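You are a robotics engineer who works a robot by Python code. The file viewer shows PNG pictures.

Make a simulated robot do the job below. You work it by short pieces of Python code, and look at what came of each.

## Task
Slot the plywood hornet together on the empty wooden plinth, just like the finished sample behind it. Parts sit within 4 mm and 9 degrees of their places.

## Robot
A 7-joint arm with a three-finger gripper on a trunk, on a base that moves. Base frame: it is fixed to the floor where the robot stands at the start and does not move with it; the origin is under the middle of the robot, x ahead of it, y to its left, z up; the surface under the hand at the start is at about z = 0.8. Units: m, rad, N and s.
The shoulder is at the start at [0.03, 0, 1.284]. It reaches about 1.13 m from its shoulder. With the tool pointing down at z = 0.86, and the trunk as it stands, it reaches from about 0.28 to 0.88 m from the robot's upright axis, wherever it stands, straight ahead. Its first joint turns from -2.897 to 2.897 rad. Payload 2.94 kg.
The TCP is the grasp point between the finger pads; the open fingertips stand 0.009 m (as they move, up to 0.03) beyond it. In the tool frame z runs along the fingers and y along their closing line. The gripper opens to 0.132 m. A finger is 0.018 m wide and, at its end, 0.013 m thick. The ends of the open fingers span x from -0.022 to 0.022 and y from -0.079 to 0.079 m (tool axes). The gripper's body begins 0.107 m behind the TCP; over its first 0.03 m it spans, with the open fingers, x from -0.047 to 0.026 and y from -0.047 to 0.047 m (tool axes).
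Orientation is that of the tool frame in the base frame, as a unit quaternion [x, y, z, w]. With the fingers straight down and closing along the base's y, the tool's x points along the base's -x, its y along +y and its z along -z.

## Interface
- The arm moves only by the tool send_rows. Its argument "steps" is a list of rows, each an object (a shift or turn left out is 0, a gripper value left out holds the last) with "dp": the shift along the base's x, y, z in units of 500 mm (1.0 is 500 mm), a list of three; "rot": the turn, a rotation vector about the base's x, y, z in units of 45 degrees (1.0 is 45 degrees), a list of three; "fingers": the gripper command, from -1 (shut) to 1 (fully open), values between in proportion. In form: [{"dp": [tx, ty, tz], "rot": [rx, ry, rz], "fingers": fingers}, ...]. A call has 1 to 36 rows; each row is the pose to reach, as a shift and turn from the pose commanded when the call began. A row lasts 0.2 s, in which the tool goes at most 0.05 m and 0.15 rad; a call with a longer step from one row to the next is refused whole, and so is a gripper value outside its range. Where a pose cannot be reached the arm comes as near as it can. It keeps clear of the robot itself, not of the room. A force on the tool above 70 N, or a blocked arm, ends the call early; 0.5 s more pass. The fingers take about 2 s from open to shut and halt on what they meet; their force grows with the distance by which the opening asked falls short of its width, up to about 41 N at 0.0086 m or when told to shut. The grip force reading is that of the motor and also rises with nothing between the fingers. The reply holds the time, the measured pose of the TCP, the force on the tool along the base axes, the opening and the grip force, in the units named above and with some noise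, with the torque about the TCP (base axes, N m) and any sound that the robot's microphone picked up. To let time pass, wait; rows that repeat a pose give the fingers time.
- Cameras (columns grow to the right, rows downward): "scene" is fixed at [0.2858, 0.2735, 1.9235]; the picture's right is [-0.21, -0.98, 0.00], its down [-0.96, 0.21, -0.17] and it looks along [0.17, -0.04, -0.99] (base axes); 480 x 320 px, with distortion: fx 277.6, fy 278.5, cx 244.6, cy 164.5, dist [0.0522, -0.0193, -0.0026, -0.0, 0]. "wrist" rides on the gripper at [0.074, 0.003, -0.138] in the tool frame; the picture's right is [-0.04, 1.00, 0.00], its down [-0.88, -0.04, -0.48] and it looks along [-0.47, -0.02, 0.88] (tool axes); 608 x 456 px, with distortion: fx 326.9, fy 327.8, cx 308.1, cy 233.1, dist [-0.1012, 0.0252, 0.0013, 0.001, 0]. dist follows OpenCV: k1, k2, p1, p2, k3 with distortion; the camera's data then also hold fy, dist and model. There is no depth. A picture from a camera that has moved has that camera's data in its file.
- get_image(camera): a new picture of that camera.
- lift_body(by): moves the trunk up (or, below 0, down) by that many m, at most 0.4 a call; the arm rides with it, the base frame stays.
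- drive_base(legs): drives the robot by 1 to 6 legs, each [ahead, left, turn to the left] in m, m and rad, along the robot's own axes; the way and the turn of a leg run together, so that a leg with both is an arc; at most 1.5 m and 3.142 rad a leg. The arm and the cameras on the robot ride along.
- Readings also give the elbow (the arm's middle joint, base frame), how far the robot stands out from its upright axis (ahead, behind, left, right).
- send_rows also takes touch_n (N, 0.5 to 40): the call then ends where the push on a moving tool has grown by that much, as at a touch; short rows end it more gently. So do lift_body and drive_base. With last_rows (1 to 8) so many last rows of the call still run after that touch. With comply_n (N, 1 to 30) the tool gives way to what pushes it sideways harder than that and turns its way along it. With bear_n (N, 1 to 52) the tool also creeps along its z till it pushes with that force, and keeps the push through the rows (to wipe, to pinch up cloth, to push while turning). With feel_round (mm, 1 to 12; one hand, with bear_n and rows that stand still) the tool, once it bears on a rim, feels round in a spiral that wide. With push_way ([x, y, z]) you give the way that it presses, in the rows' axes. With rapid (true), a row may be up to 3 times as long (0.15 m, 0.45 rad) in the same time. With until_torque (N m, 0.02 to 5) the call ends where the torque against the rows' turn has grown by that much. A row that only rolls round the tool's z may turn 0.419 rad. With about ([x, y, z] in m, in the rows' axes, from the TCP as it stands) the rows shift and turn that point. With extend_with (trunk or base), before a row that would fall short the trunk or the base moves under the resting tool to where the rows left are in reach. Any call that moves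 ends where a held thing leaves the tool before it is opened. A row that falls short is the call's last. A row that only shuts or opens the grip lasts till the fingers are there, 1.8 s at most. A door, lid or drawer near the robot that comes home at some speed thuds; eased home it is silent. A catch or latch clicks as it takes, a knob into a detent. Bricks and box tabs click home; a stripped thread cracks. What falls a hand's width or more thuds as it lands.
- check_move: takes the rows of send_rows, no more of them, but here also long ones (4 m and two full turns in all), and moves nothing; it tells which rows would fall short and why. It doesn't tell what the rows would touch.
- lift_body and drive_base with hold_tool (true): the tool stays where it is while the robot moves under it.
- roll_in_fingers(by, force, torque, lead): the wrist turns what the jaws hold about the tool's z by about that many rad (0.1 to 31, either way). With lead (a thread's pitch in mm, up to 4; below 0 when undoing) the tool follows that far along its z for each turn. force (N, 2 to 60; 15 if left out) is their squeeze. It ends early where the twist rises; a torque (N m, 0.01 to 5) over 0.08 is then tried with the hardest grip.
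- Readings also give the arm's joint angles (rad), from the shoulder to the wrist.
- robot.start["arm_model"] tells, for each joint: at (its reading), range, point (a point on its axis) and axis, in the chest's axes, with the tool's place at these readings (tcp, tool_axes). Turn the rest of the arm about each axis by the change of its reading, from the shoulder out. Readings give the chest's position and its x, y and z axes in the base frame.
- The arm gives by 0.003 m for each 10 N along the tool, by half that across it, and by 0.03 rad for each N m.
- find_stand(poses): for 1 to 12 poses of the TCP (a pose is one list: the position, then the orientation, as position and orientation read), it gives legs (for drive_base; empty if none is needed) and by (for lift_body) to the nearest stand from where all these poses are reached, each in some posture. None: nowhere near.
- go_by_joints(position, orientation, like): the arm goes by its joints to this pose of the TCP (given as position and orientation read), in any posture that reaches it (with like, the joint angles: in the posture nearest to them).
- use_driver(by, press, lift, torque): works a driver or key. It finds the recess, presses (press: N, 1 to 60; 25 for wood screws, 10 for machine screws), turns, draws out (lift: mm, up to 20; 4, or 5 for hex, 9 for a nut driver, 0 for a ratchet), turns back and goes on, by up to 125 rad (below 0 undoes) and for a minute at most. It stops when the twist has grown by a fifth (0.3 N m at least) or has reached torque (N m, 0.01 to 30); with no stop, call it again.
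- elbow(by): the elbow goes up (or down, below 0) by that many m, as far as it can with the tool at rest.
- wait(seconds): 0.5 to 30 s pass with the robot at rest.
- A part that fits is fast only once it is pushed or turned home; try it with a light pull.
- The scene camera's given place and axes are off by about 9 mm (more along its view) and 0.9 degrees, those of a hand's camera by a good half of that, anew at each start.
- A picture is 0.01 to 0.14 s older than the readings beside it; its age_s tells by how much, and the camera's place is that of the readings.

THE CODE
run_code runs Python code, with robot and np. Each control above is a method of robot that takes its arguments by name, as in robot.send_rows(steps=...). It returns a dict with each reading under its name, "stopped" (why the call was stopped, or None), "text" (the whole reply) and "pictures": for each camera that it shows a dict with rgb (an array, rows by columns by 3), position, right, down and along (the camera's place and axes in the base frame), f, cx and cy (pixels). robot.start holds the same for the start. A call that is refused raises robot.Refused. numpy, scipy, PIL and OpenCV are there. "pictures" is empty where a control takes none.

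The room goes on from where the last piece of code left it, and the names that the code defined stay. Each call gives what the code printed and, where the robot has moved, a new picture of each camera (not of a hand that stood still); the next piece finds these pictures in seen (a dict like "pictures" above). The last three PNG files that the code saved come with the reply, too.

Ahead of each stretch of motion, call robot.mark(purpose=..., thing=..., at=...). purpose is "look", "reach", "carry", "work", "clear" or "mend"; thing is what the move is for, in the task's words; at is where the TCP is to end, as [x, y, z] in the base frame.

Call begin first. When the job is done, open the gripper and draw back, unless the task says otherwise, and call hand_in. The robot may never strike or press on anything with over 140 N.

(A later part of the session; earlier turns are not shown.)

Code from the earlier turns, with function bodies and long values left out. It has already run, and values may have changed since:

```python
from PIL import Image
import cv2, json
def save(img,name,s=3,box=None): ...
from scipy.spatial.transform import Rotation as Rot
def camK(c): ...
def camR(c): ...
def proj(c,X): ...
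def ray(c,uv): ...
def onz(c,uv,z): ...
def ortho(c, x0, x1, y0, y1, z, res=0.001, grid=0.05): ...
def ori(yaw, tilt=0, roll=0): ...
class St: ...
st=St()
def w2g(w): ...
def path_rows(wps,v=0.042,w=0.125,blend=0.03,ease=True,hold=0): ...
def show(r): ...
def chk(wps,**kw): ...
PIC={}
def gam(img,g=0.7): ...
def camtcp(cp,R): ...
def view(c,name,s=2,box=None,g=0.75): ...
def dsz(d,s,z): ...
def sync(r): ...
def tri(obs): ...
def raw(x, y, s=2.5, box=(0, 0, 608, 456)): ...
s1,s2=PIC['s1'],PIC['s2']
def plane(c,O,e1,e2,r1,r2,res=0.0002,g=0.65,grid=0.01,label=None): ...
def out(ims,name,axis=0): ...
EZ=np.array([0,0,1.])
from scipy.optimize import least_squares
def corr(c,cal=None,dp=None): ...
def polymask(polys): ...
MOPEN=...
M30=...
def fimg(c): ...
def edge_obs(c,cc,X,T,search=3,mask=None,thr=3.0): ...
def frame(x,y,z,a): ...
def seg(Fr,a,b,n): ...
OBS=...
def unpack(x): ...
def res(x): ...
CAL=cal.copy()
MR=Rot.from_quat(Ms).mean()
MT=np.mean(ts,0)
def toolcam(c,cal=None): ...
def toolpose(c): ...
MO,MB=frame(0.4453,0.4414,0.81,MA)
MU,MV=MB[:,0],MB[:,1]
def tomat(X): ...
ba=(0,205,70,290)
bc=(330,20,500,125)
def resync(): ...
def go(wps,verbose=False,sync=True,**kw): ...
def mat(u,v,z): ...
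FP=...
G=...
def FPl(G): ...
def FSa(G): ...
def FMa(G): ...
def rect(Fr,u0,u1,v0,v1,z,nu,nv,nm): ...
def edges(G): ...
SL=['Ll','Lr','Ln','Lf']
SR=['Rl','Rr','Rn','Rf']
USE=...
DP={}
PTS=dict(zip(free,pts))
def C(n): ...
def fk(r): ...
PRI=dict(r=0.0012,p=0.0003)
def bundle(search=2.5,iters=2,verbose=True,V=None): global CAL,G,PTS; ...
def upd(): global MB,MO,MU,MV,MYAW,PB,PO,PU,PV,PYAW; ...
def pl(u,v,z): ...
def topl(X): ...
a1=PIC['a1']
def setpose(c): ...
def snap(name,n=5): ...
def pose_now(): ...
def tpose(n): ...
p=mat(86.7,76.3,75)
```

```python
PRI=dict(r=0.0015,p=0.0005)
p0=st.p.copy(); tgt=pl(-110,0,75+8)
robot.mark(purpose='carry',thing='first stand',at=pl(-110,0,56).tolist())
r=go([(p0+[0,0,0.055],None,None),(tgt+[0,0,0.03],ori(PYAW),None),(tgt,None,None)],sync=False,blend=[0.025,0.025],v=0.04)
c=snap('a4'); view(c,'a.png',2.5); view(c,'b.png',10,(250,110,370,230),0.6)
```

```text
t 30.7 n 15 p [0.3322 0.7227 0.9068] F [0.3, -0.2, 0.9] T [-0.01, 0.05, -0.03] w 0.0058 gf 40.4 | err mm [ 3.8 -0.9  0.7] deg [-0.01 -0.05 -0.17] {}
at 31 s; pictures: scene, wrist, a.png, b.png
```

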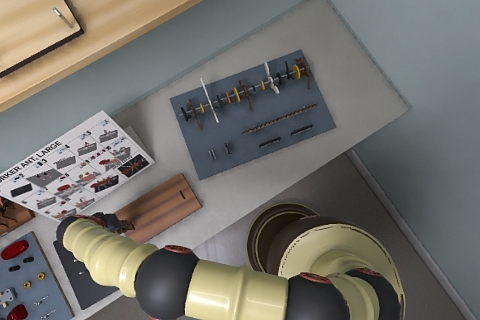

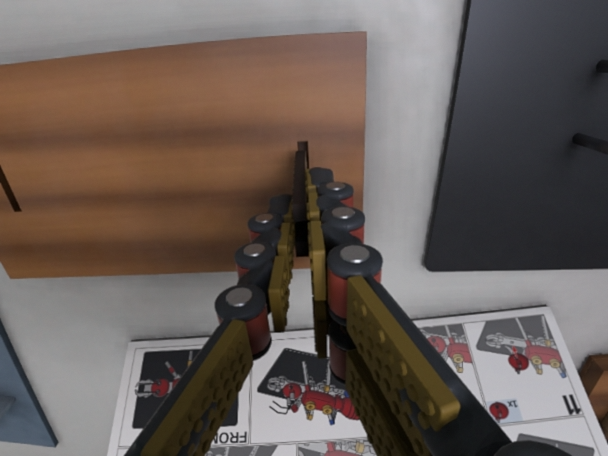

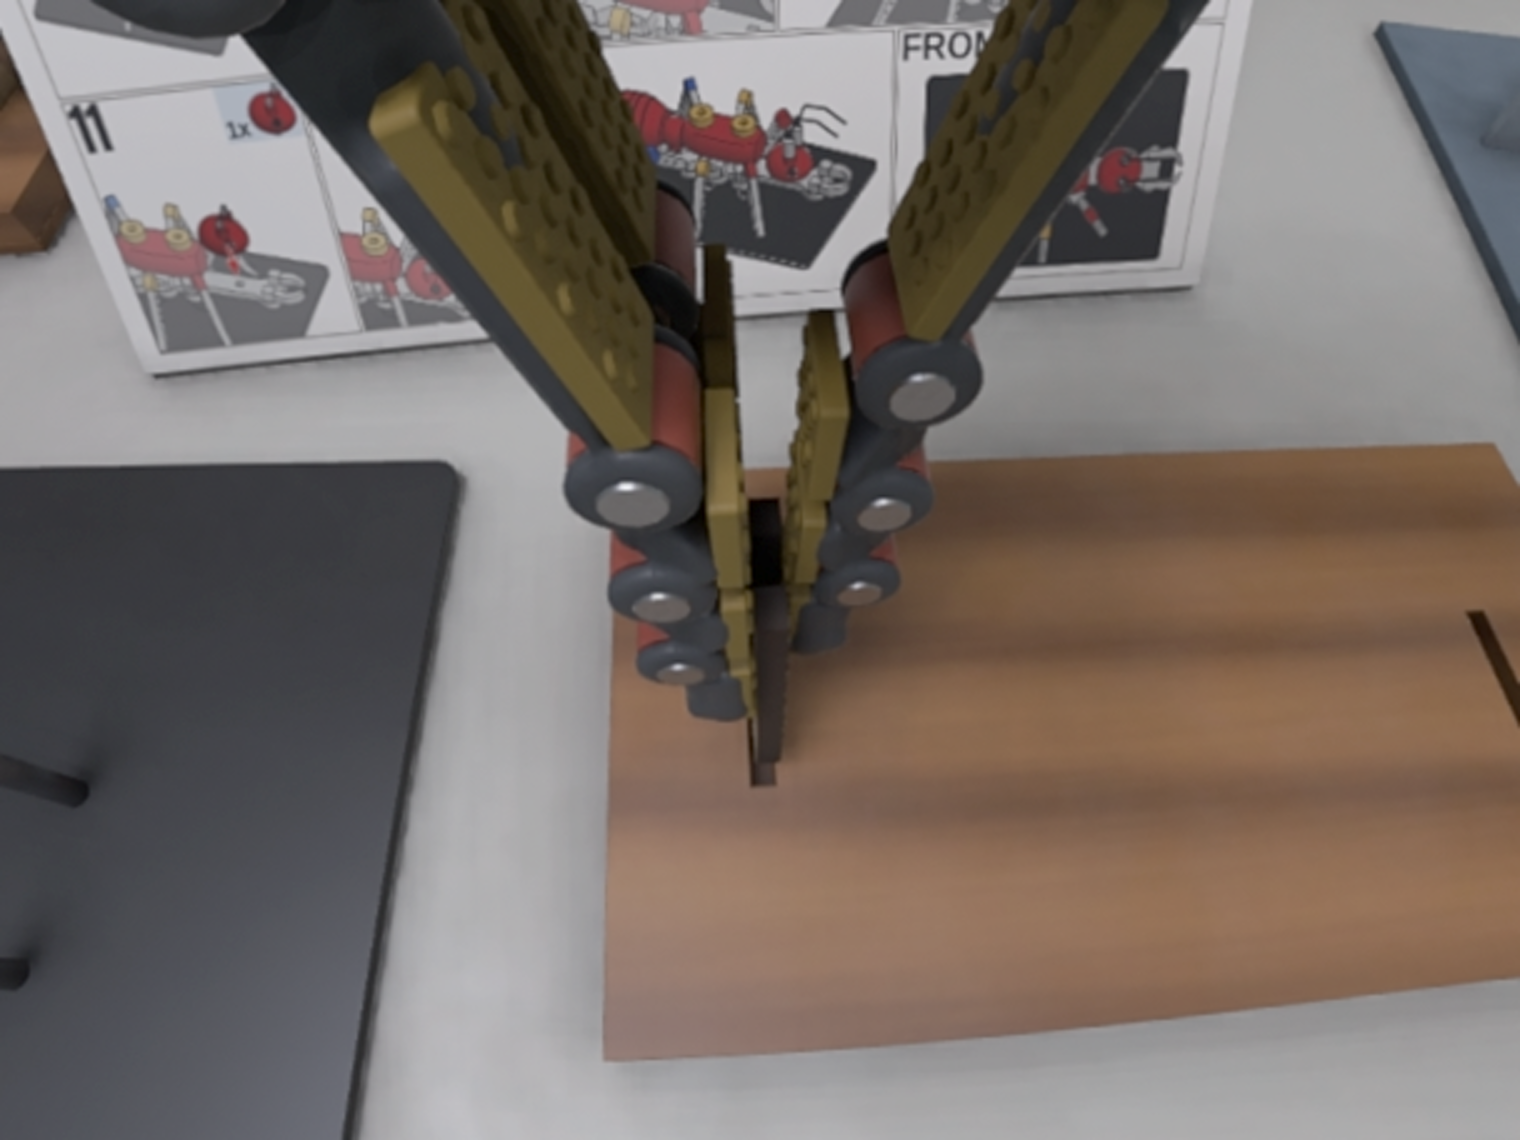

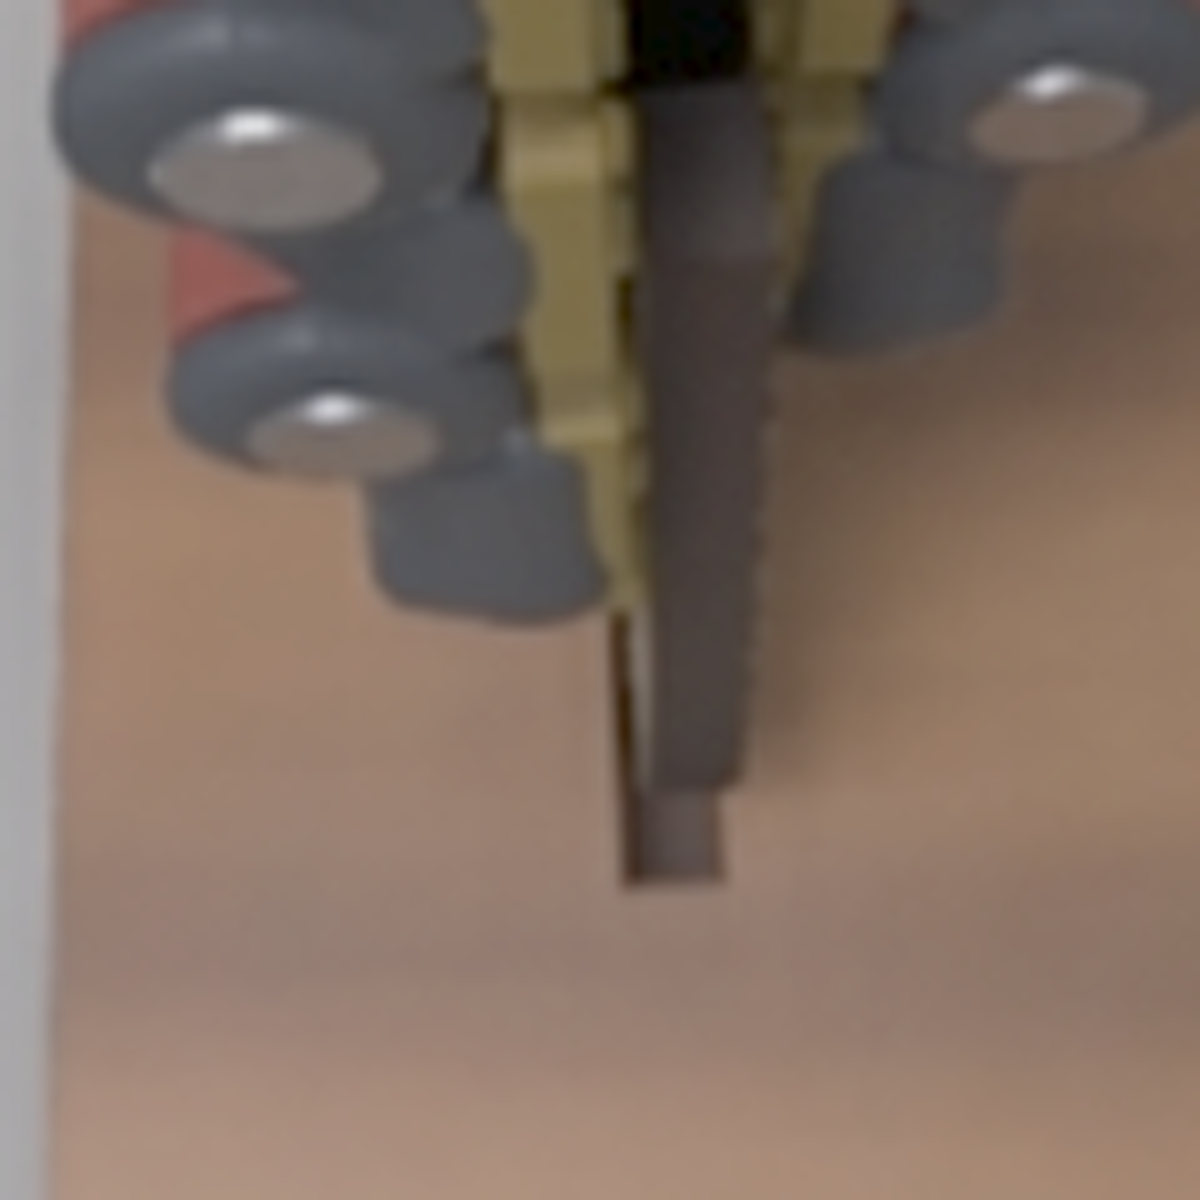

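```python
M6=polymask([[(265,190),(292,145),(315,145),(340,165),(360,190),(385,260),(520,440),(520,456),(375,456),(325,385),(310,365),(300,262),(290,340),(265,365),(200,456),(125,456),(210,300),(230,250),(245,215)]])
G['mt']=0.005; G['mz']=0.806
_edges0=edges
def edges(G):
    E=_edges0(G); E.update(rect(FMa(G),0,G['mL'],0,G['mW'],-G['mt'],60,36,'Mb')); return E
USE['a2']=(M30|M6,['Mn','Ml','Pr','Pf']); USE['a3']=(M6,['Mn','Ml','Pr','Pf']); USE['a4']=(M6,['Pn','Pf','Pl','Pr','Rl','Rr','Rf','Mbl','Mf'])
USE['p1']=(M30,['Pn','Pf','Pl','Pr','Mbn','Mbl']+SL+SR); USE['w0']=(MOPEN,['Mbn','Mbr','Mf'])
OBS['board_br']['a4']=raw(1197,286); OBS['board_bl']['a4']=raw(147,374)
bundle(3,1,False); bundle(2,2); upd()
def overlay(n,E,names,name,s=2.5,box=(0,0,608,456),extra=None):
    img=gam(PIC[n]['rgb'][box[1]:box[3],box[0]:box[2]],0.65)[::-1,::-1]; im=cv2.resize(np.ascontiguousarray(img),None,fx=s,fy=s,interpolation=cv2.INTER_CUBIC)
    for X in [E[e][0] for e in names]+(extra or []):
        for u,v in proj(C(n),X):
            x=(box[2]-1-u+0.5)*s-0.5; y=(box[3]-1-v+0.5)*s-0.5
            if 0<=x<im.shape[1] and 0<=y<im.shape[0]: cv2.circle(im,(int(round(x)),int(round(y))),1,(0,255,0),-1)
    if name: Image.fromarray(im).save(name)
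    return im
overlay('a3',edges(G),USE['a3'][1],'a.png')
for n in ['a1','a2','a3']: print(n,tomat(tpose(n)[0]),(tpose(n)[1]*ori(MYAW).inv()).as_rotvec(degrees=True).round(2))
print(topl(tpose('a4')[0]),(tpose('a4')[1]*ori(PYAW).inv()).as_rotvec(degrees=True).round(2))
```

```text
cal [ 0.085 -0.067  0.314] [3.35 0.41 9.44] sd [0.054 0.044 0.034] [0.16 0.66 0.91] cam in tool [  68.5    6.1 -129.5]
{'px': 0.36538, 'py': 0.61975, 'pa': 0.34236, 'sx': 0.46573, 'sy': 1.25833, 'sa': 0.34952, 'pz': 0.82441, 'L': 0.30017, 'W': 0.15992, 'us': 0.11014, 'sl': 0.03663, 'sw': 0.00638, 'mx': 0.44572, 'my': 0.44245, 'ma': 0.15733, 'mz': 0.80668, 'mL': 0.60375, 'mW': 0.37214, 'fz': 0.00447, 'fy': 0.06552, 'fw': 0.01752, 'hA': 0.0873, 'hB': 0.153, 'hv': 0.056, 'hz': 0.012, 'hw': 0.0183, 'hl': 0.041, 'mt': 0.00513}
w0 [ 0.14  0.05 -0.03] [ 0.17  1.02 -0.14] given-read deg [0.18 0.01 0.02] {}
mat1 [-0.15 -0.03 -0.06] [ 0.18 -0.96  0.57] given-read deg [-0.04 -0.02 -0.11] {}
mat2 [-0.08 -0.05  0.01] [-0.45 -0.29  0.06] given-read deg [ 0.01  0.   -0.08] {}
s0 [ 0.   -0.06  0.08] [0.16 0.04 0.38] given-read deg [0.05 0.05 0.04] {}
s1 [0.13 0.02 0.08] [-0.07  0.56  0.25] given-read deg [ 0.08 -0.08  0.05] {}
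s2 [ 0.04  0.07 -0.11] [-0.11 -0.72 -0.9 ] given-read deg [-0.15  0.14 -0.18] {'Sl': 0.26}
p1 [0.05 0.1  0.04] [-0.29  0.07 -0.05] given-read deg [0.03 0.01 0.16] {}
a1 [-0.03 -0.04 -0.03] [ 0.03 -0.3   0.3 ] given-read deg [ 0.04 -0.07 -0.09] {'Rf': -0.2}
a2 [-0.   -0.    0.03] [-0.08  0.34 -0.42] given-read deg [ 0.05  0.05 -0.1 ] {}
a3 [-0.08 -0.04 -0.01] [ 0.66 -0.76 -0.16] given-read deg [ 0.02  0.01 -0.04] {}
a4 [ 0.04 -0.02  0.  ] [-0.2   1.01  0.11] given-read deg [-0.01 -0.08 -0.  ] {}
fing [-0.1 -0.5 -0.  -0.1  0.6  0.6  0.   0.4  0.  -0.1 -0.5 -0.5 -0.5] pts rms 0.5451770414020117
a1 [ 88.6  74.8 130.2] [ 0.09 -0.15  0.25]
a2 [85.6 76.8 71.2] [ 0.14  0.04 -0.21]
a3 [85.6 77.6 70.2] [ 0.04  0.09 -0.22]
[-109.2    3.6   82.5] [ 0.03 -0.07 -0.16]
at 31 s; pictures: a.png
```

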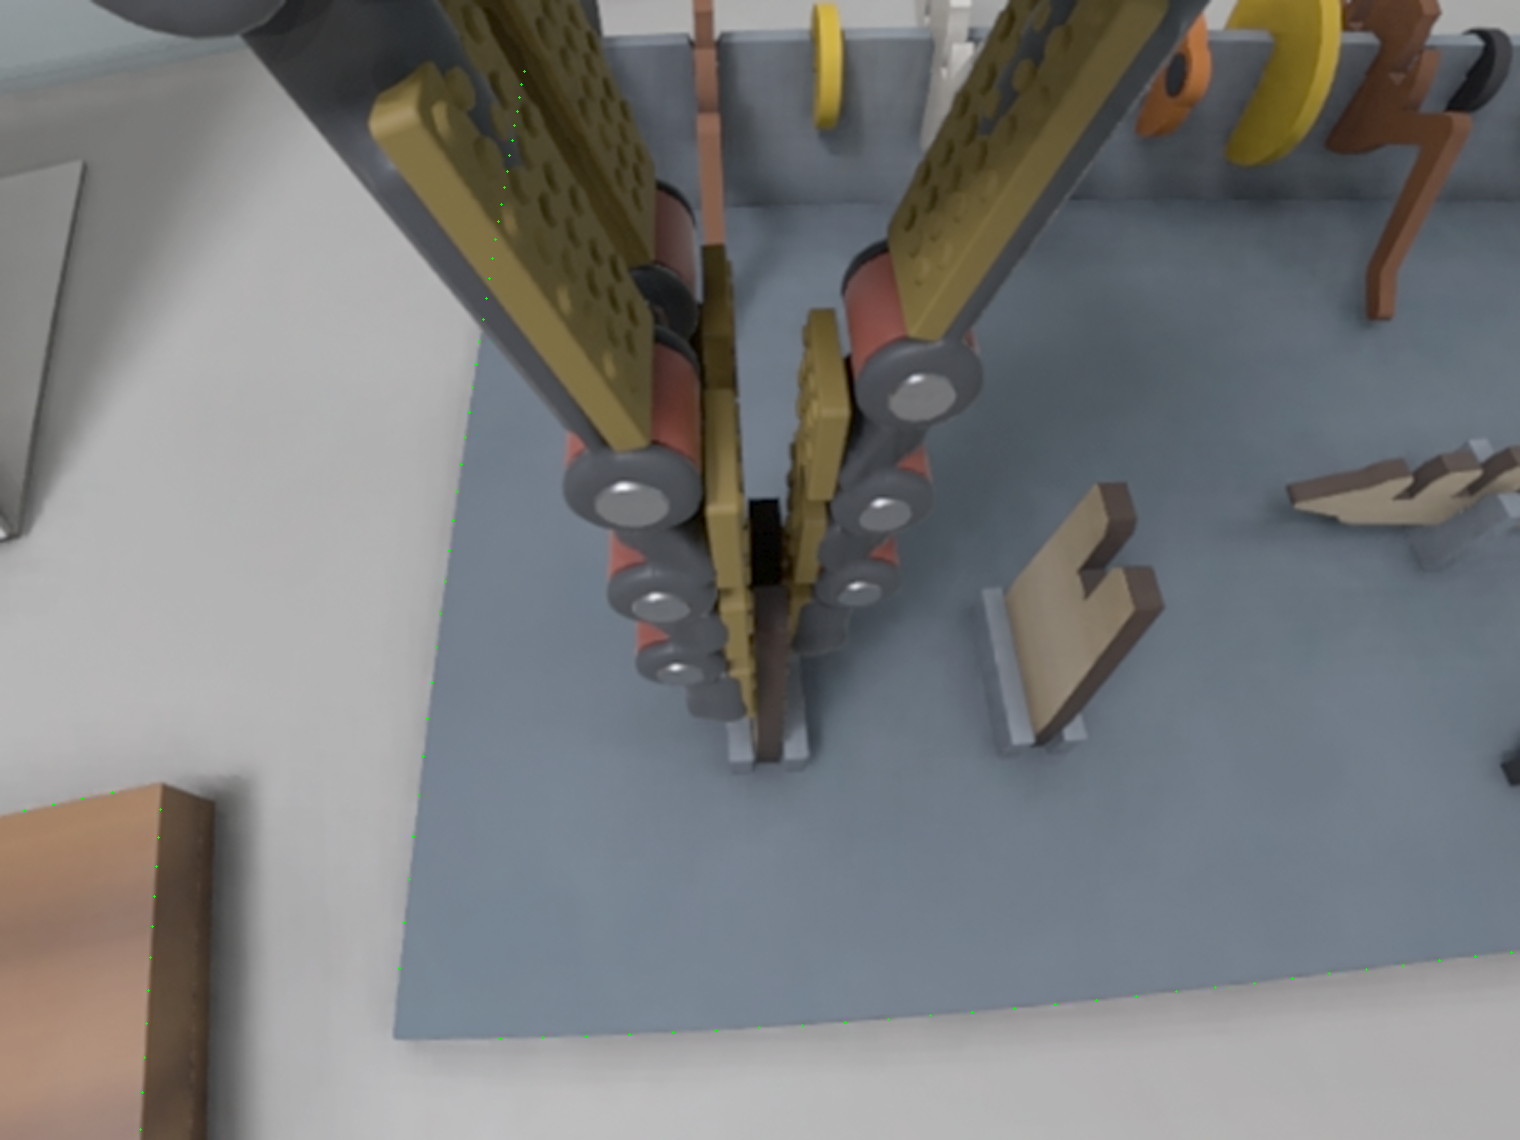

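```python
b4=(250,110,370,230); b1=(180,115,335,225)
out([cv2.resize(gam(PIC[n]['rgb'][135:265,275:335],0.55)[::-1,::-1],None,fx=8,fy=8,interpolation=cv2.INTER_CUBIC) for n in ('a2','a3','a4')],'a.png',1)
Xf,e=tri([(C('mat2'),raw(224,114,8,bc)),(C('a1'),raw(259,177,10,b1)),(C('a2'),raw(409,139,3.2,(190,60,430,300)))]); print('top far',tomat(Xf),e)
Xn,e=tri([(C('mat2'),raw(137,438,8,bc)),(C('a1'),raw(276,572,10,b1)),(C('a2'),raw(420,306,3.2,(190,60,430,300)))]); print('top near',tomat(Xn),e)
for n,uv in (('a1',raw(281,907,10,b1)),('a2',raw(415,473,3.2,(190,60,430,300))),('a3',raw(700,790,10,b4))):
    print(n,[tomat(onz(C(n),[uv],G['mz']+z))[0] for z in (0,0.003,0.008,0.016)])
p3,R3=tpose('a3'); p4,R4=tpose('a4')
for nm,X in (('far',Xf),('near',Xn)):
    t=R3.inv().apply(X-p3); print(nm,(t*1000).round(1),topl(R4.apply(t)+p4))
t4=toolcam(PIC['a4'])
for nm,uv,z in (('far',raw(765,499),-0.0005),('near',raw(705,258,10,b4),-0.0005),('bot',raw(697,790,10,b4),0.070),('bot',raw(697,790,10,b4),0.067)):
    t=onz(t4,[uv],z)[0]; print(nm,(t*1000).round(1),topl(R4.apply(t)+p4))
print('slot near end',topl(onz(C('a4'),[raw(675,888,10,b4)],G['pz'])))
```

```text
top far [85.8 88.1 73.7] [0.1, 0.3, 0.3]
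top near [85.7 62.9 72.7] [0.0, 0.3, 0.3]
a1 [array([85.5, 58.2,  0. ]), array([85.5, 57.6,  3. ]), array([85.5, 56.5,  8. ]), array([85.4, 54.9, 16. ])]
a2 [array([86.4, 58.8,  0. ]), array([86.3, 58. ,  3. ]), array([86.1, 56.7,  8. ]), array([85.8, 54.7, 16. ])]
a3 [array([86.5, 58.6,  0. ]), array([86.4, 57.8,  3. ]), array([86.2, 56.6,  8. ]), array([86. , 54.6, 16. ])]
far [-10.5  -0.1  -3.5] [-109.1   14.    86.1]
near [14.7 -0.1 -2.5] [-109.2  -11.1   85. ]
far [-12.6  -0.6  -0.5] [-108.6   16.1   83. ]
near [13.6 -0.1 -0.5] [-109.2  -10.1   83. ]
bot [18.9 -0.9 70. ] [-108.4  -15.3   12.5]
bot [19.7 -0.8 67. ] [-108.5  -16.    15.5]
slot near end [[-109.8  -18.5    0. ]]
at 31 s; pictures: a.png
```

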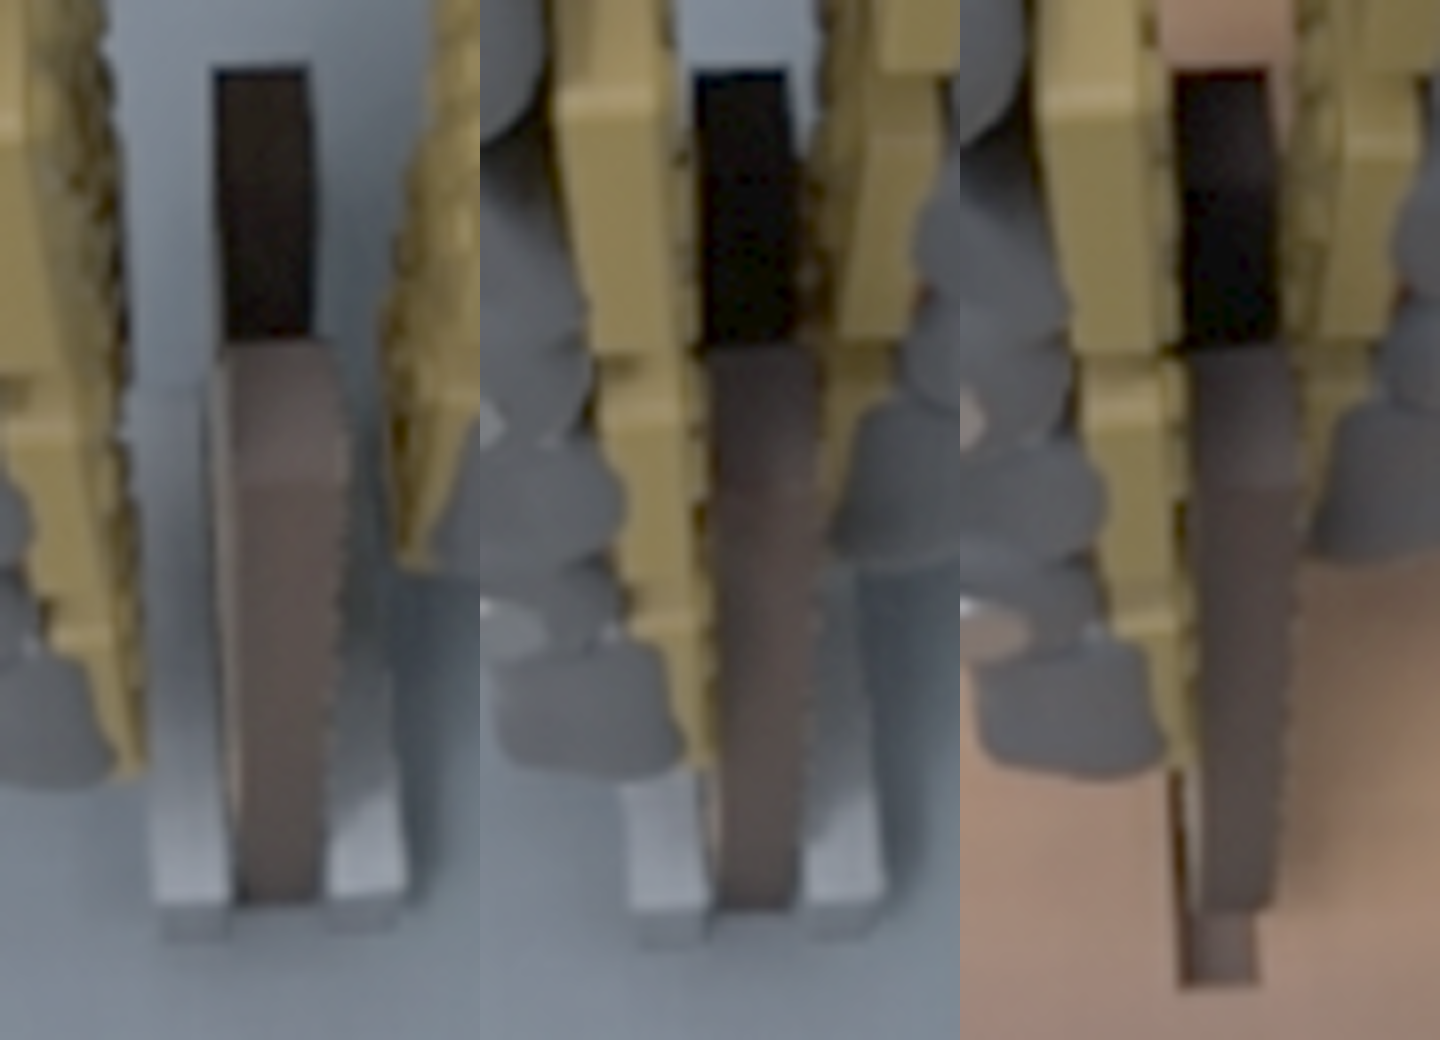

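```python
def refine(n,names,mask,search=3,E=None,verbose=True):
    E=edges(G) if E is None else E
    for it,s in enumerate((search,2,1.5)):
        O={}
        for e in names:
            uv,nn,ok=edge_obs(PIC[n],C(n),*E[e],search=s,mask=mask,thr=4)
            if ok.any(): O[e]=(uv[ok],nn[ok],E[e][0][ok])
        UV=np.concatenate([o[0] for o in O.values()]); N=np.concatenate([o[1] for o in O.values()]); X=np.concatenate([o[2] for o in O.values()])
        def res(d):
            r=((proj(corr(PIC[n],CAL,d),X)-UV)*N).sum(1)/0.4
            return np.r_[r/(1+r*r/4)**0.25,d[:3]/PRI['r'],d[3:]/PRI['p']]
        sol=least_squares(res,DP[n],x_scale=0.001); DP[n]=sol.x
    if verbose: print('refine',n,len(X),'rms px',round(float(np.sqrt(np.mean(sol.fun[:-6]**2))*.4),2),np.degrees(sol.x[:3]).round(2),(sol.x[3:]*1000).round(2))
def step(d,**kw):
    kw.setdefault('sync',False); R=kw.pop('R',None); g=kw.pop('g',None)
    return go([(st.p+np.array(d),R,g)],**kw)
def plv(u,v,z): return PB@np.array([u,v,z])/1000
def matv(u,v,z): return MB@np.array([u,v,z])/1000
r=step(plv(-1.35,-1.8,-9.5),v=0.008)
c=snap('a5'); refine('a5',['Pn','Pf','Pl','Pr','Rl','Rr','Rf'],M6)
p5,R5=tpose('a5'); print(topl(p5))
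for nm,uv,z in (('bot',raw(697,790,10,b4),0.067),):
    t=onz(t4,[uv],z)[0]; print(nm,(t*1000).round(1),topl(R5.apply(t)+p5))
view(c,'b.png',10,(250,110,370,230),0.6)
```

```text
t 31.9 n 5 p [0.3301 0.7241 0.8973] F [0.8, 0.1, -0.6] T [0.03, 0.02, -0.03] w 0.0058 gf 40.5 | err mm [ 3.8 -0.2  0.8] deg [ 0.03 -0.07 -0.13] {}
refine a5 76 rms px 0.13 [-0.   -0.02 -0.01] [-0.27  0.13 -0.1 ]
[-110.3    1.6   72.8]
bot [19.7 -0.8 67. ] [-109.6  -18.     5.8]
at 32 s; pictures: scene, wrist, b.png
```

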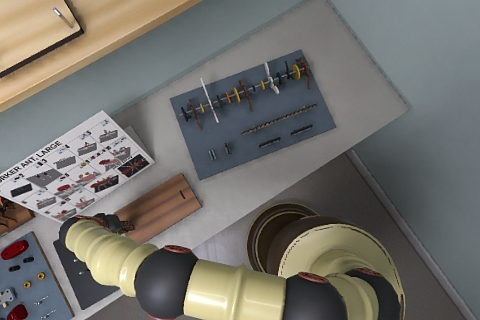

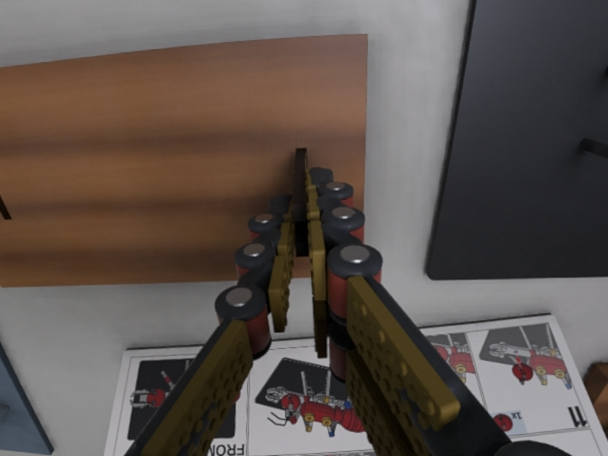

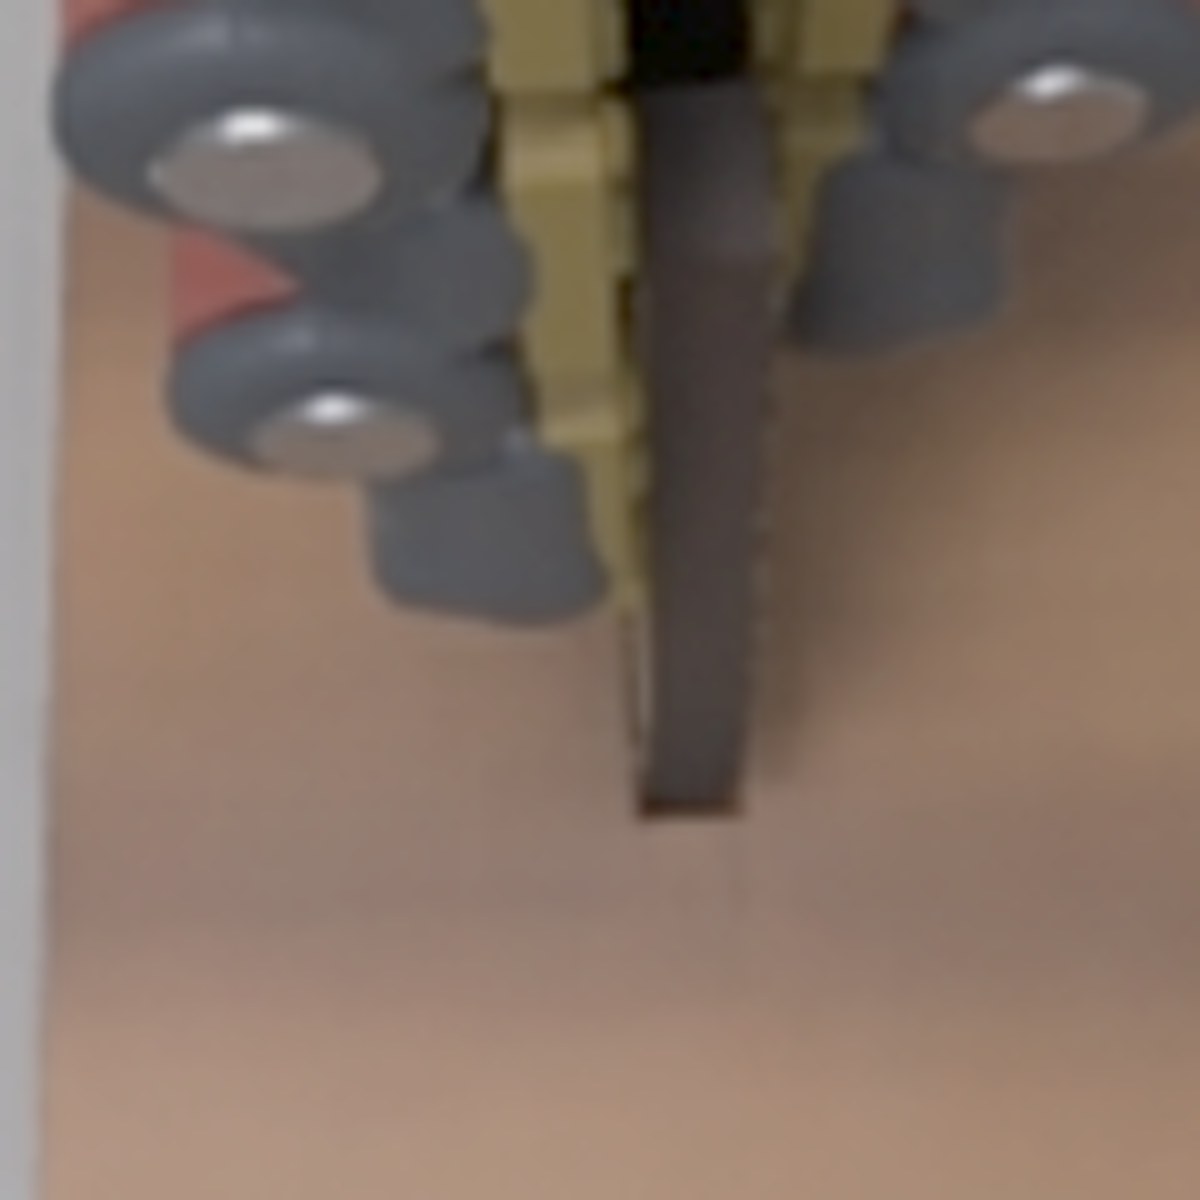

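```python
p0=st.p.copy()
r=go([(p0+plv(-0.3,0.1,-1.5),None,None),(p0+plv(-0.3,0.1,-26),None,None)],sync=False,v=0.002,ease=False,blend=0,touch_n=8,verbose=True)
c=snap('a6'); refine('a6',['Pn','Pf','Pl','Pr','Rl','Rr','Rf'],M6); print(topl(tpose('a6')[0]))
view(c,'b.png',10,(250,110,370,230),0.6)
```

```text
STOP: stopped in row 14: the force on the tool changed by as much as was asked; the commanded pose now lies on the row's line, as far along as the tool got
t: 35.5
position: [0.3302, 0.7246, 0.8763]
orientation: [-0.168, 0.986, -0.001, -0.002]
ft_force: [0.1, -1.5, 0.7]
ft_torque: [-0.08, -0.04, -0.01]
grip_width: 0.0058
grasp_force: 39.7
joint angles: [-1.178, 0.806, 0.684, 0.876, 0.002, 0.773, 0.822]
elbow: [0.1985, 0.4256, 1.4142]
joints allow a turn about the tool's z of: [2.094, -3.84]
trunk travel left (down, up): [-0.347, 0.193]
robot x, y, heading: [0.0172, 0.0646, -0.016]
stands out: [0.362, 0.288, 0.724, 0.27]
chest position: [0.0212, 0.0776, 1.2823]
chest axes: [[0.9999, -0.0155, -0.0029], [0.0155, 0.9999, -0.0061], [0.003, 0.0061, 1.0]]
stopped in row 14: the force on the tool changed by as much as was asked; the commanded pose now lies on the row's line, as far along as the tool got
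t 35.5 n 14 p [0.3306 0.7249 0.8763] F [0.1, -1.5, 0.7] T [-0.08, -0.04, -0.01] w 0.0058 gf 39.7 | err mm [4.3 0.2 5.8] deg [-0.15  0.16 -0.24] {}
refine a6 66 rms px 0.15 [-0.03  0.01 -0.  ] [-0.29  0.08 -0.09]
[-110.8    2.2   51.8]
at 35 s; pictures: scene, wrist, b.png
```

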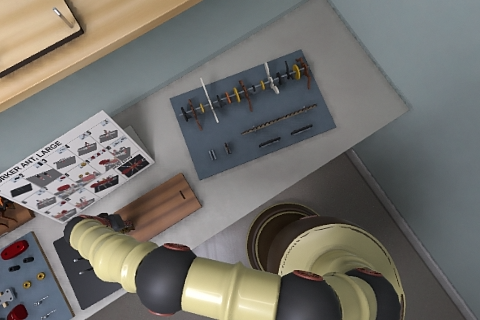

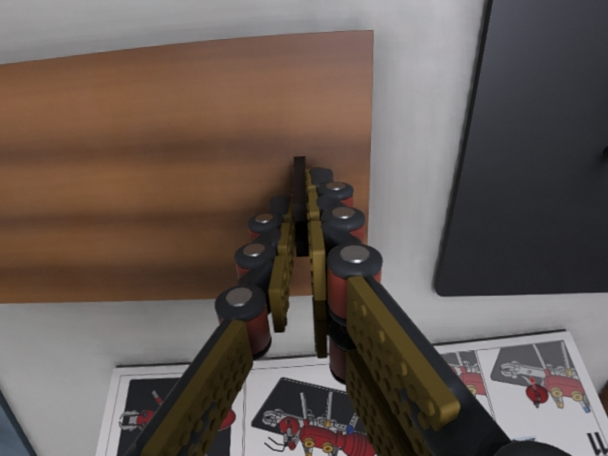

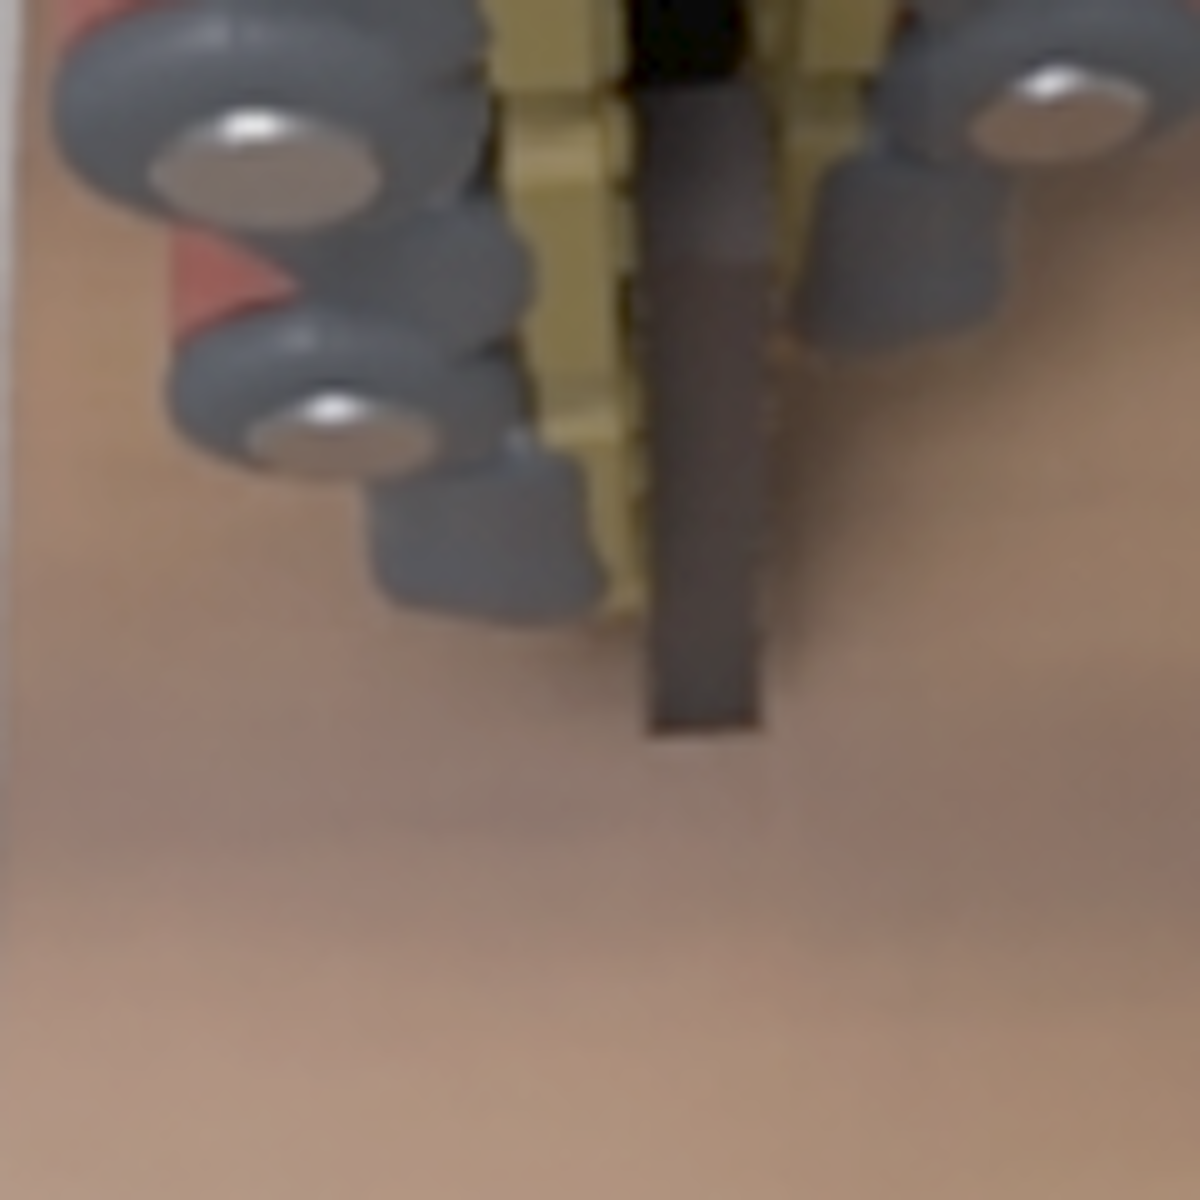

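```python
SO,SB=FSa(G); SU,SV=SB[:,0],SB[:,1]
def onplane(c,uv,O,n):
    d=ray(c,uv); t=((np.array(O)-c['position'])@n)/(d@n); return c['position']+d*t[:,None]
def tosa(X): return np.round((np.array(X)-SO)@SB*1000,1)
print('sample stand top',tosa(onplane(C('s1'),[raw(432,408,7,(305,80,520,210))],SO-SV*0.0126,SV)))
print({k:tosa(v).tolist() for k,v in PTS.items() if k.startswith('S')})
b2_=(0,0,608,456)
Bf,e=tri([(C('mat2'),raw(1022,98,8,bc)),(C('a1'),raw(1296,128,10,b1)),(C('a3'),raw(1113,484))]); print('B far',tomat(Bf),e)
Bn,e=tri([(C('mat2'),raw(994,436,8,bc)),(C('a1'),raw(1371,524,10,b1)),(C('a3'),raw(1150,609))]); print('B near',tomat(Bn),e)
robot.mark(purpose='clear',thing='first stand',at=(st.p+[0,0,0.05]).tolist())
st.p,st.R=tpose('a6')
r=go([(None,None,w2g(0.016))],sync=False,ease=False)
Bc=(Bf+Bn)/2; p0=st.p.copy()
robot.mark(purpose='reach',thing='second stand',at=(Bc-[0,0,0.003]).tolist())
r=go([(p0+[0,0,0.07],None,w2g(0.02)),(Bc+[0,0,0.06],ori(MYAW),w2g(0.024)),(Bc+[0,0,0.035]+matv(0,3,0),None,None)],sync=False,blend=[0.03,0.025])
c=snap('b1'); refine('b1',['Mn','Ml','Mf','Pr','Pf'],M30); print(tomat(tpose('b1')[0])); view(c,'a.png',2.5)
```

```text
sample stand top [[-109.8  -12.6   56. ]]
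{'Stail': [-165.4, -2.3, 48.6], 'Shind': [25.1, -70.7, 3.3], 'Smid': [61.2, -70.7, 3.1], 'Sfront': [97.7, -69.7, 2.0], 'Sant': [142.4, 37.7, 89.8], 'Spost': [-109.3, -19.9, 3.2], 'Swing': [80.1, 88.3, 104.9], 'Swing2': [43.8, 62.0, 90.4]}
B far [151.   88.   74.1] [0.1, 0.3, 0.2]
B near [151.   62.3  73.7] [0.2, 0.4, 0.3]
t 36.4 n 1 p [0.3309 0.7247 0.8768] F [0.7, -0.3, -0.4] T [0.0, 0.03, 0.01] w 0.0162 gf 0.1 | err mm [ 0.6 -0.2  0.6] deg [-0.    0.09  0.  ] {}
t 40.7 n 16 p [0.5457 0.3025 0.9169] F [-0.7, 0.5, 0.4] T [-0.03, 0.0, 0.01] w 0.027 gf 1.6 | err mm [-0.9 -3.1  1.3] deg [ 0.08 -0.01  0.15] {}
refine b1 90 rms px 0.18 [-0.07 -0.02  0.02] [ 0.45 -0.59 -0.4 ]
[154.7  77.1 109.8]
at 41 s; pictures: scene, wrist, a.png
```

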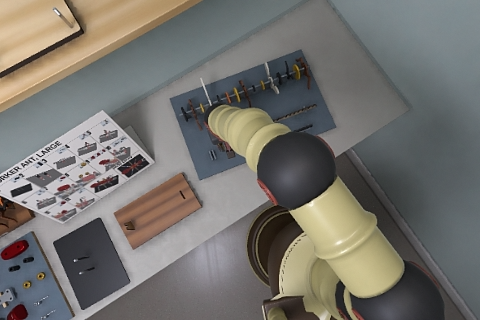

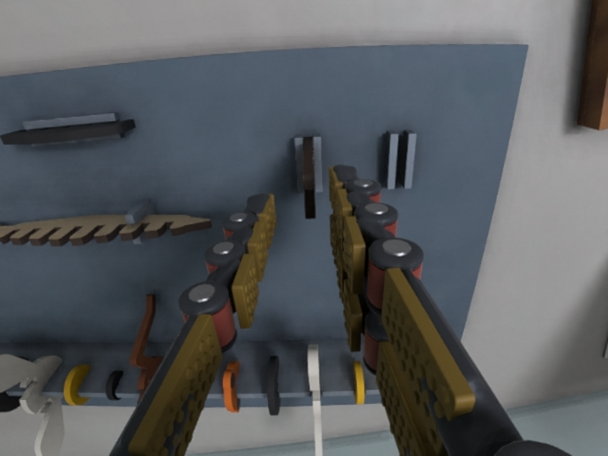

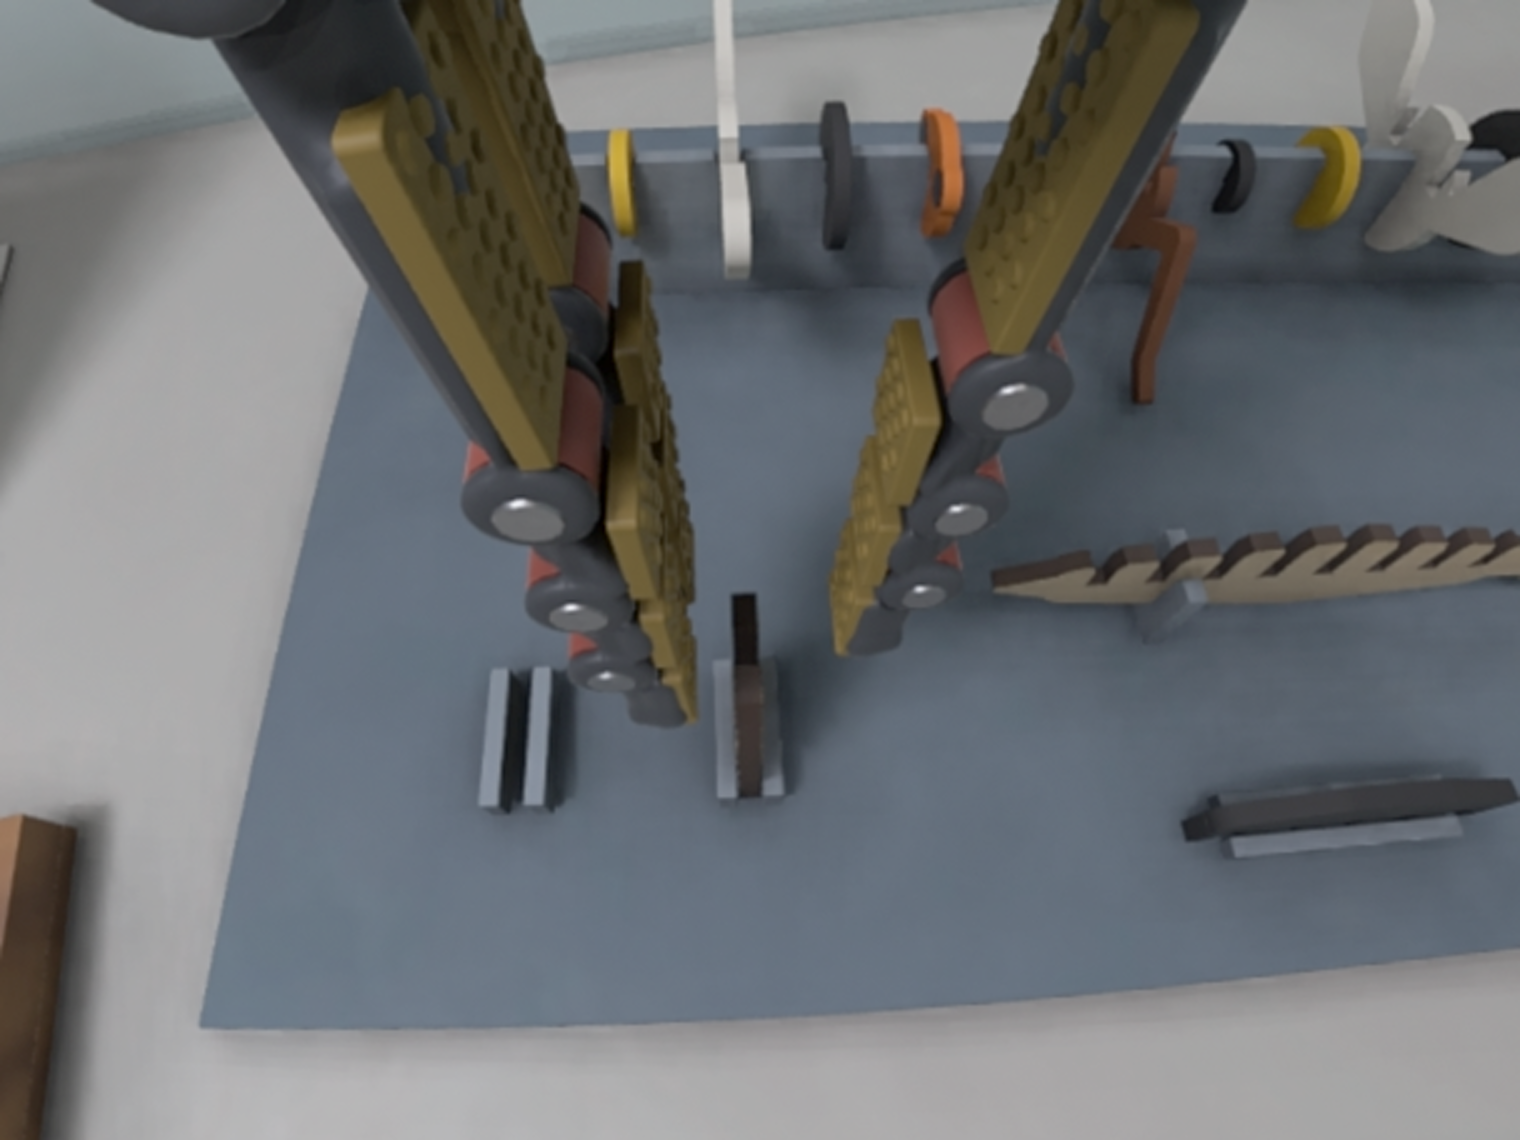

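```python
def path_rows(wps,v=0.042,w=0.125,blend=0.03,ease=True,hold=0):
    Ps=[st.p.copy()];Rs=[st.R];Gs=[st.g]
    for p,R,g in wps:
        Ps.append(Ps[-1] if p is None else np.array(p,float)); Rs.append(Rs[-1] if R is None else R); Gs.append(Gs[-1] if g is None else g)
    Q=np.array([np.r_[p,(R*st.R.inv()).as_rotvec(),i] for i,(p,R) in enumerate(zip(Ps,Rs))])
    pts=[Q[0]]
    for i in range(1,len(Q)-1):
        a,b,c=Q[i-1],Q[i],Q[i+1]
        la=np.linalg.norm(b[:3]-a[:3]); lc=np.linalg.norm(c[:3]-b[:3])
        bl=blend[i-1] if hasattr(blend,'__len__') else blend
        if la<1e-6 or lc<1e-6 or bl<=0: pts.append(b); continue
        r=min(bl,la*0.5 if i>1 else la*0.9,lc*0.5 if i<len(Q)-2 else lc*0.9)
        A=b+(a-b)*r/la; Cc=b+(c-b)*r/lc
        for t in np.linspace(0,1,9): pts.append((1-t)**2*A+2*t*(1-t)*b+t*t*Cc)
    pts.append(Q[-1]); pts=np.array(pts)
    d=np.diff(pts,axis=0); idx=np.clip(np.ceil((pts[1:,6]+pts[:-1,6])/2-1e-9).astype(int),1,len(Q)-1)
    vv=np.array(v)[idx-1] if hasattr(v,'__len__') else v
    seg=np.maximum(np.linalg.norm(d[:,:3],axis=1)/vv,np.linalg.norm(d[:,3:6],axis=1)/w)+1e-9
    T=np.r_[0,np.cumsum(seg)]; L=T[-1]
    ramp=[0.45,0.8] if ease else []; ramp2=[0.75,0.45,0.2] if ease else []
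    n=max(int(np.ceil(L-sum(ramp)-sum(ramp2))),0 if ease else 1)
    sp=np.array(ramp+[1]*n+ramp2,float)
    if ease and L<1.6: sp=np.array([0.6,0.7,0.3]) if L>0.25 else np.array([0.6,0.4])
    s=np.cumsum(sp)/sp.sum()*L
    o_=np.stack([np.interp(s,T,pts[:,k]) for k in range(7)],1)
    # the opening asked for a leg is commanded as one step when that leg begins
    rows=[{'dp':((o[:3]-st.p)/0.5).tolist(),'rot':(o[3:6]/(np.pi/4)).tolist(),'fingers':float(Gs[int(np.clip(np.ceil(o[6]-1e-6),1,len(Gs)-1))])} for o in o_]
    rows+= [rows[-1]]*hold
    return rows,Ps[-1],Rs[-1],Gs[-1]
def anchor(n): st.p,st.R=tpose(n)
print(tomat(onz(C('b1'),[raw(744,594),raw(749,797)],Bf[2])[0]))
anchor('b1')
r=go([(mat(151.0,75.2,95),ori(MYAW),w2g(0.016)),(mat(151.0,75.2,70.5),None,None)],sync=False,v=0.02,blend=0.01)
r=go([(None,None,-1)],sync=False,ease=False)
c=snap('b2'); refine('b2',['Mn','Ml','Pr'],M6); p3,R3=tpose('b2'); print(tomat(p3))
for nm,X in (('far',Bf),('near',Bn)): print(nm,(R3.inv().apply(X-p3)*1000).round(1))
anchor('b2'); p0=st.p.copy(); tgt=pl(110,0,70.5+8)
robot.mark(purpose='carry',thing='second stand',at=pl(110,0,52.5).tolist())
r=go([(p0+[0,0,0.045],None,None),(tgt+[0,0,0.022],ori(PYAW),None),(tgt,None,None)],sync=False,blend=[0.022,0.02],v=0.04)
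c=snap('b3'); refine('b3',['Pn','Pf','Pl','Pr','Mbl','Mn'],M6); print(topl(tpose('b3')[0]))
view(c,'a.png',2.5); view(c,'b.png',10,b4,0.6)
```

```text
[151.   87.8  74.1]
t 42.7 n 5 p [0.5424 0.3088 0.876 ] F [1.0, -0.2, -0.1] T [-0.03, 0.01, 0.02] w 0.0161 gf 0.2 | err mm [-1.3  3.7 -1.1] deg [-0.01  0.01  0.06] {}
t 43.9 n 1 p [0.5419 0.3074 0.8742] F [0.8, -4.3, 0.0] T [-0.22, -0.04, -0.02] w 0.0059 gf 40.0 | err mm [-1.8  2.3 -3. ] deg [-0.38  0.16  0.14] {}
refine b2 58 rms px 0.1 [-0.06 -0.08  0.04] [-0.17 -0.47 -0.31]
[149.   73.7  67.3]
far [-14.2  -2.1  -6.9]
near [11.5 -2.  -6.4]
t 46.3 n 10 p [0.4026 0.5174 0.9047] F [-0.4, -1.2, -0.7] T [-0.01, 0.02, 0.02] w 0.0059 gf 39.9 | err mm [0.3 1.3 1.7] deg [ 0.66 -0.02 -0.54] {}
refine b3 98 rms px 0.31 [-0.31 -0.22  0.07] [-0.15  1.27  0.53]
[108.4   1.3  80.9]
at 46 s; pictures: scene, wrist, a.png, b.png
```

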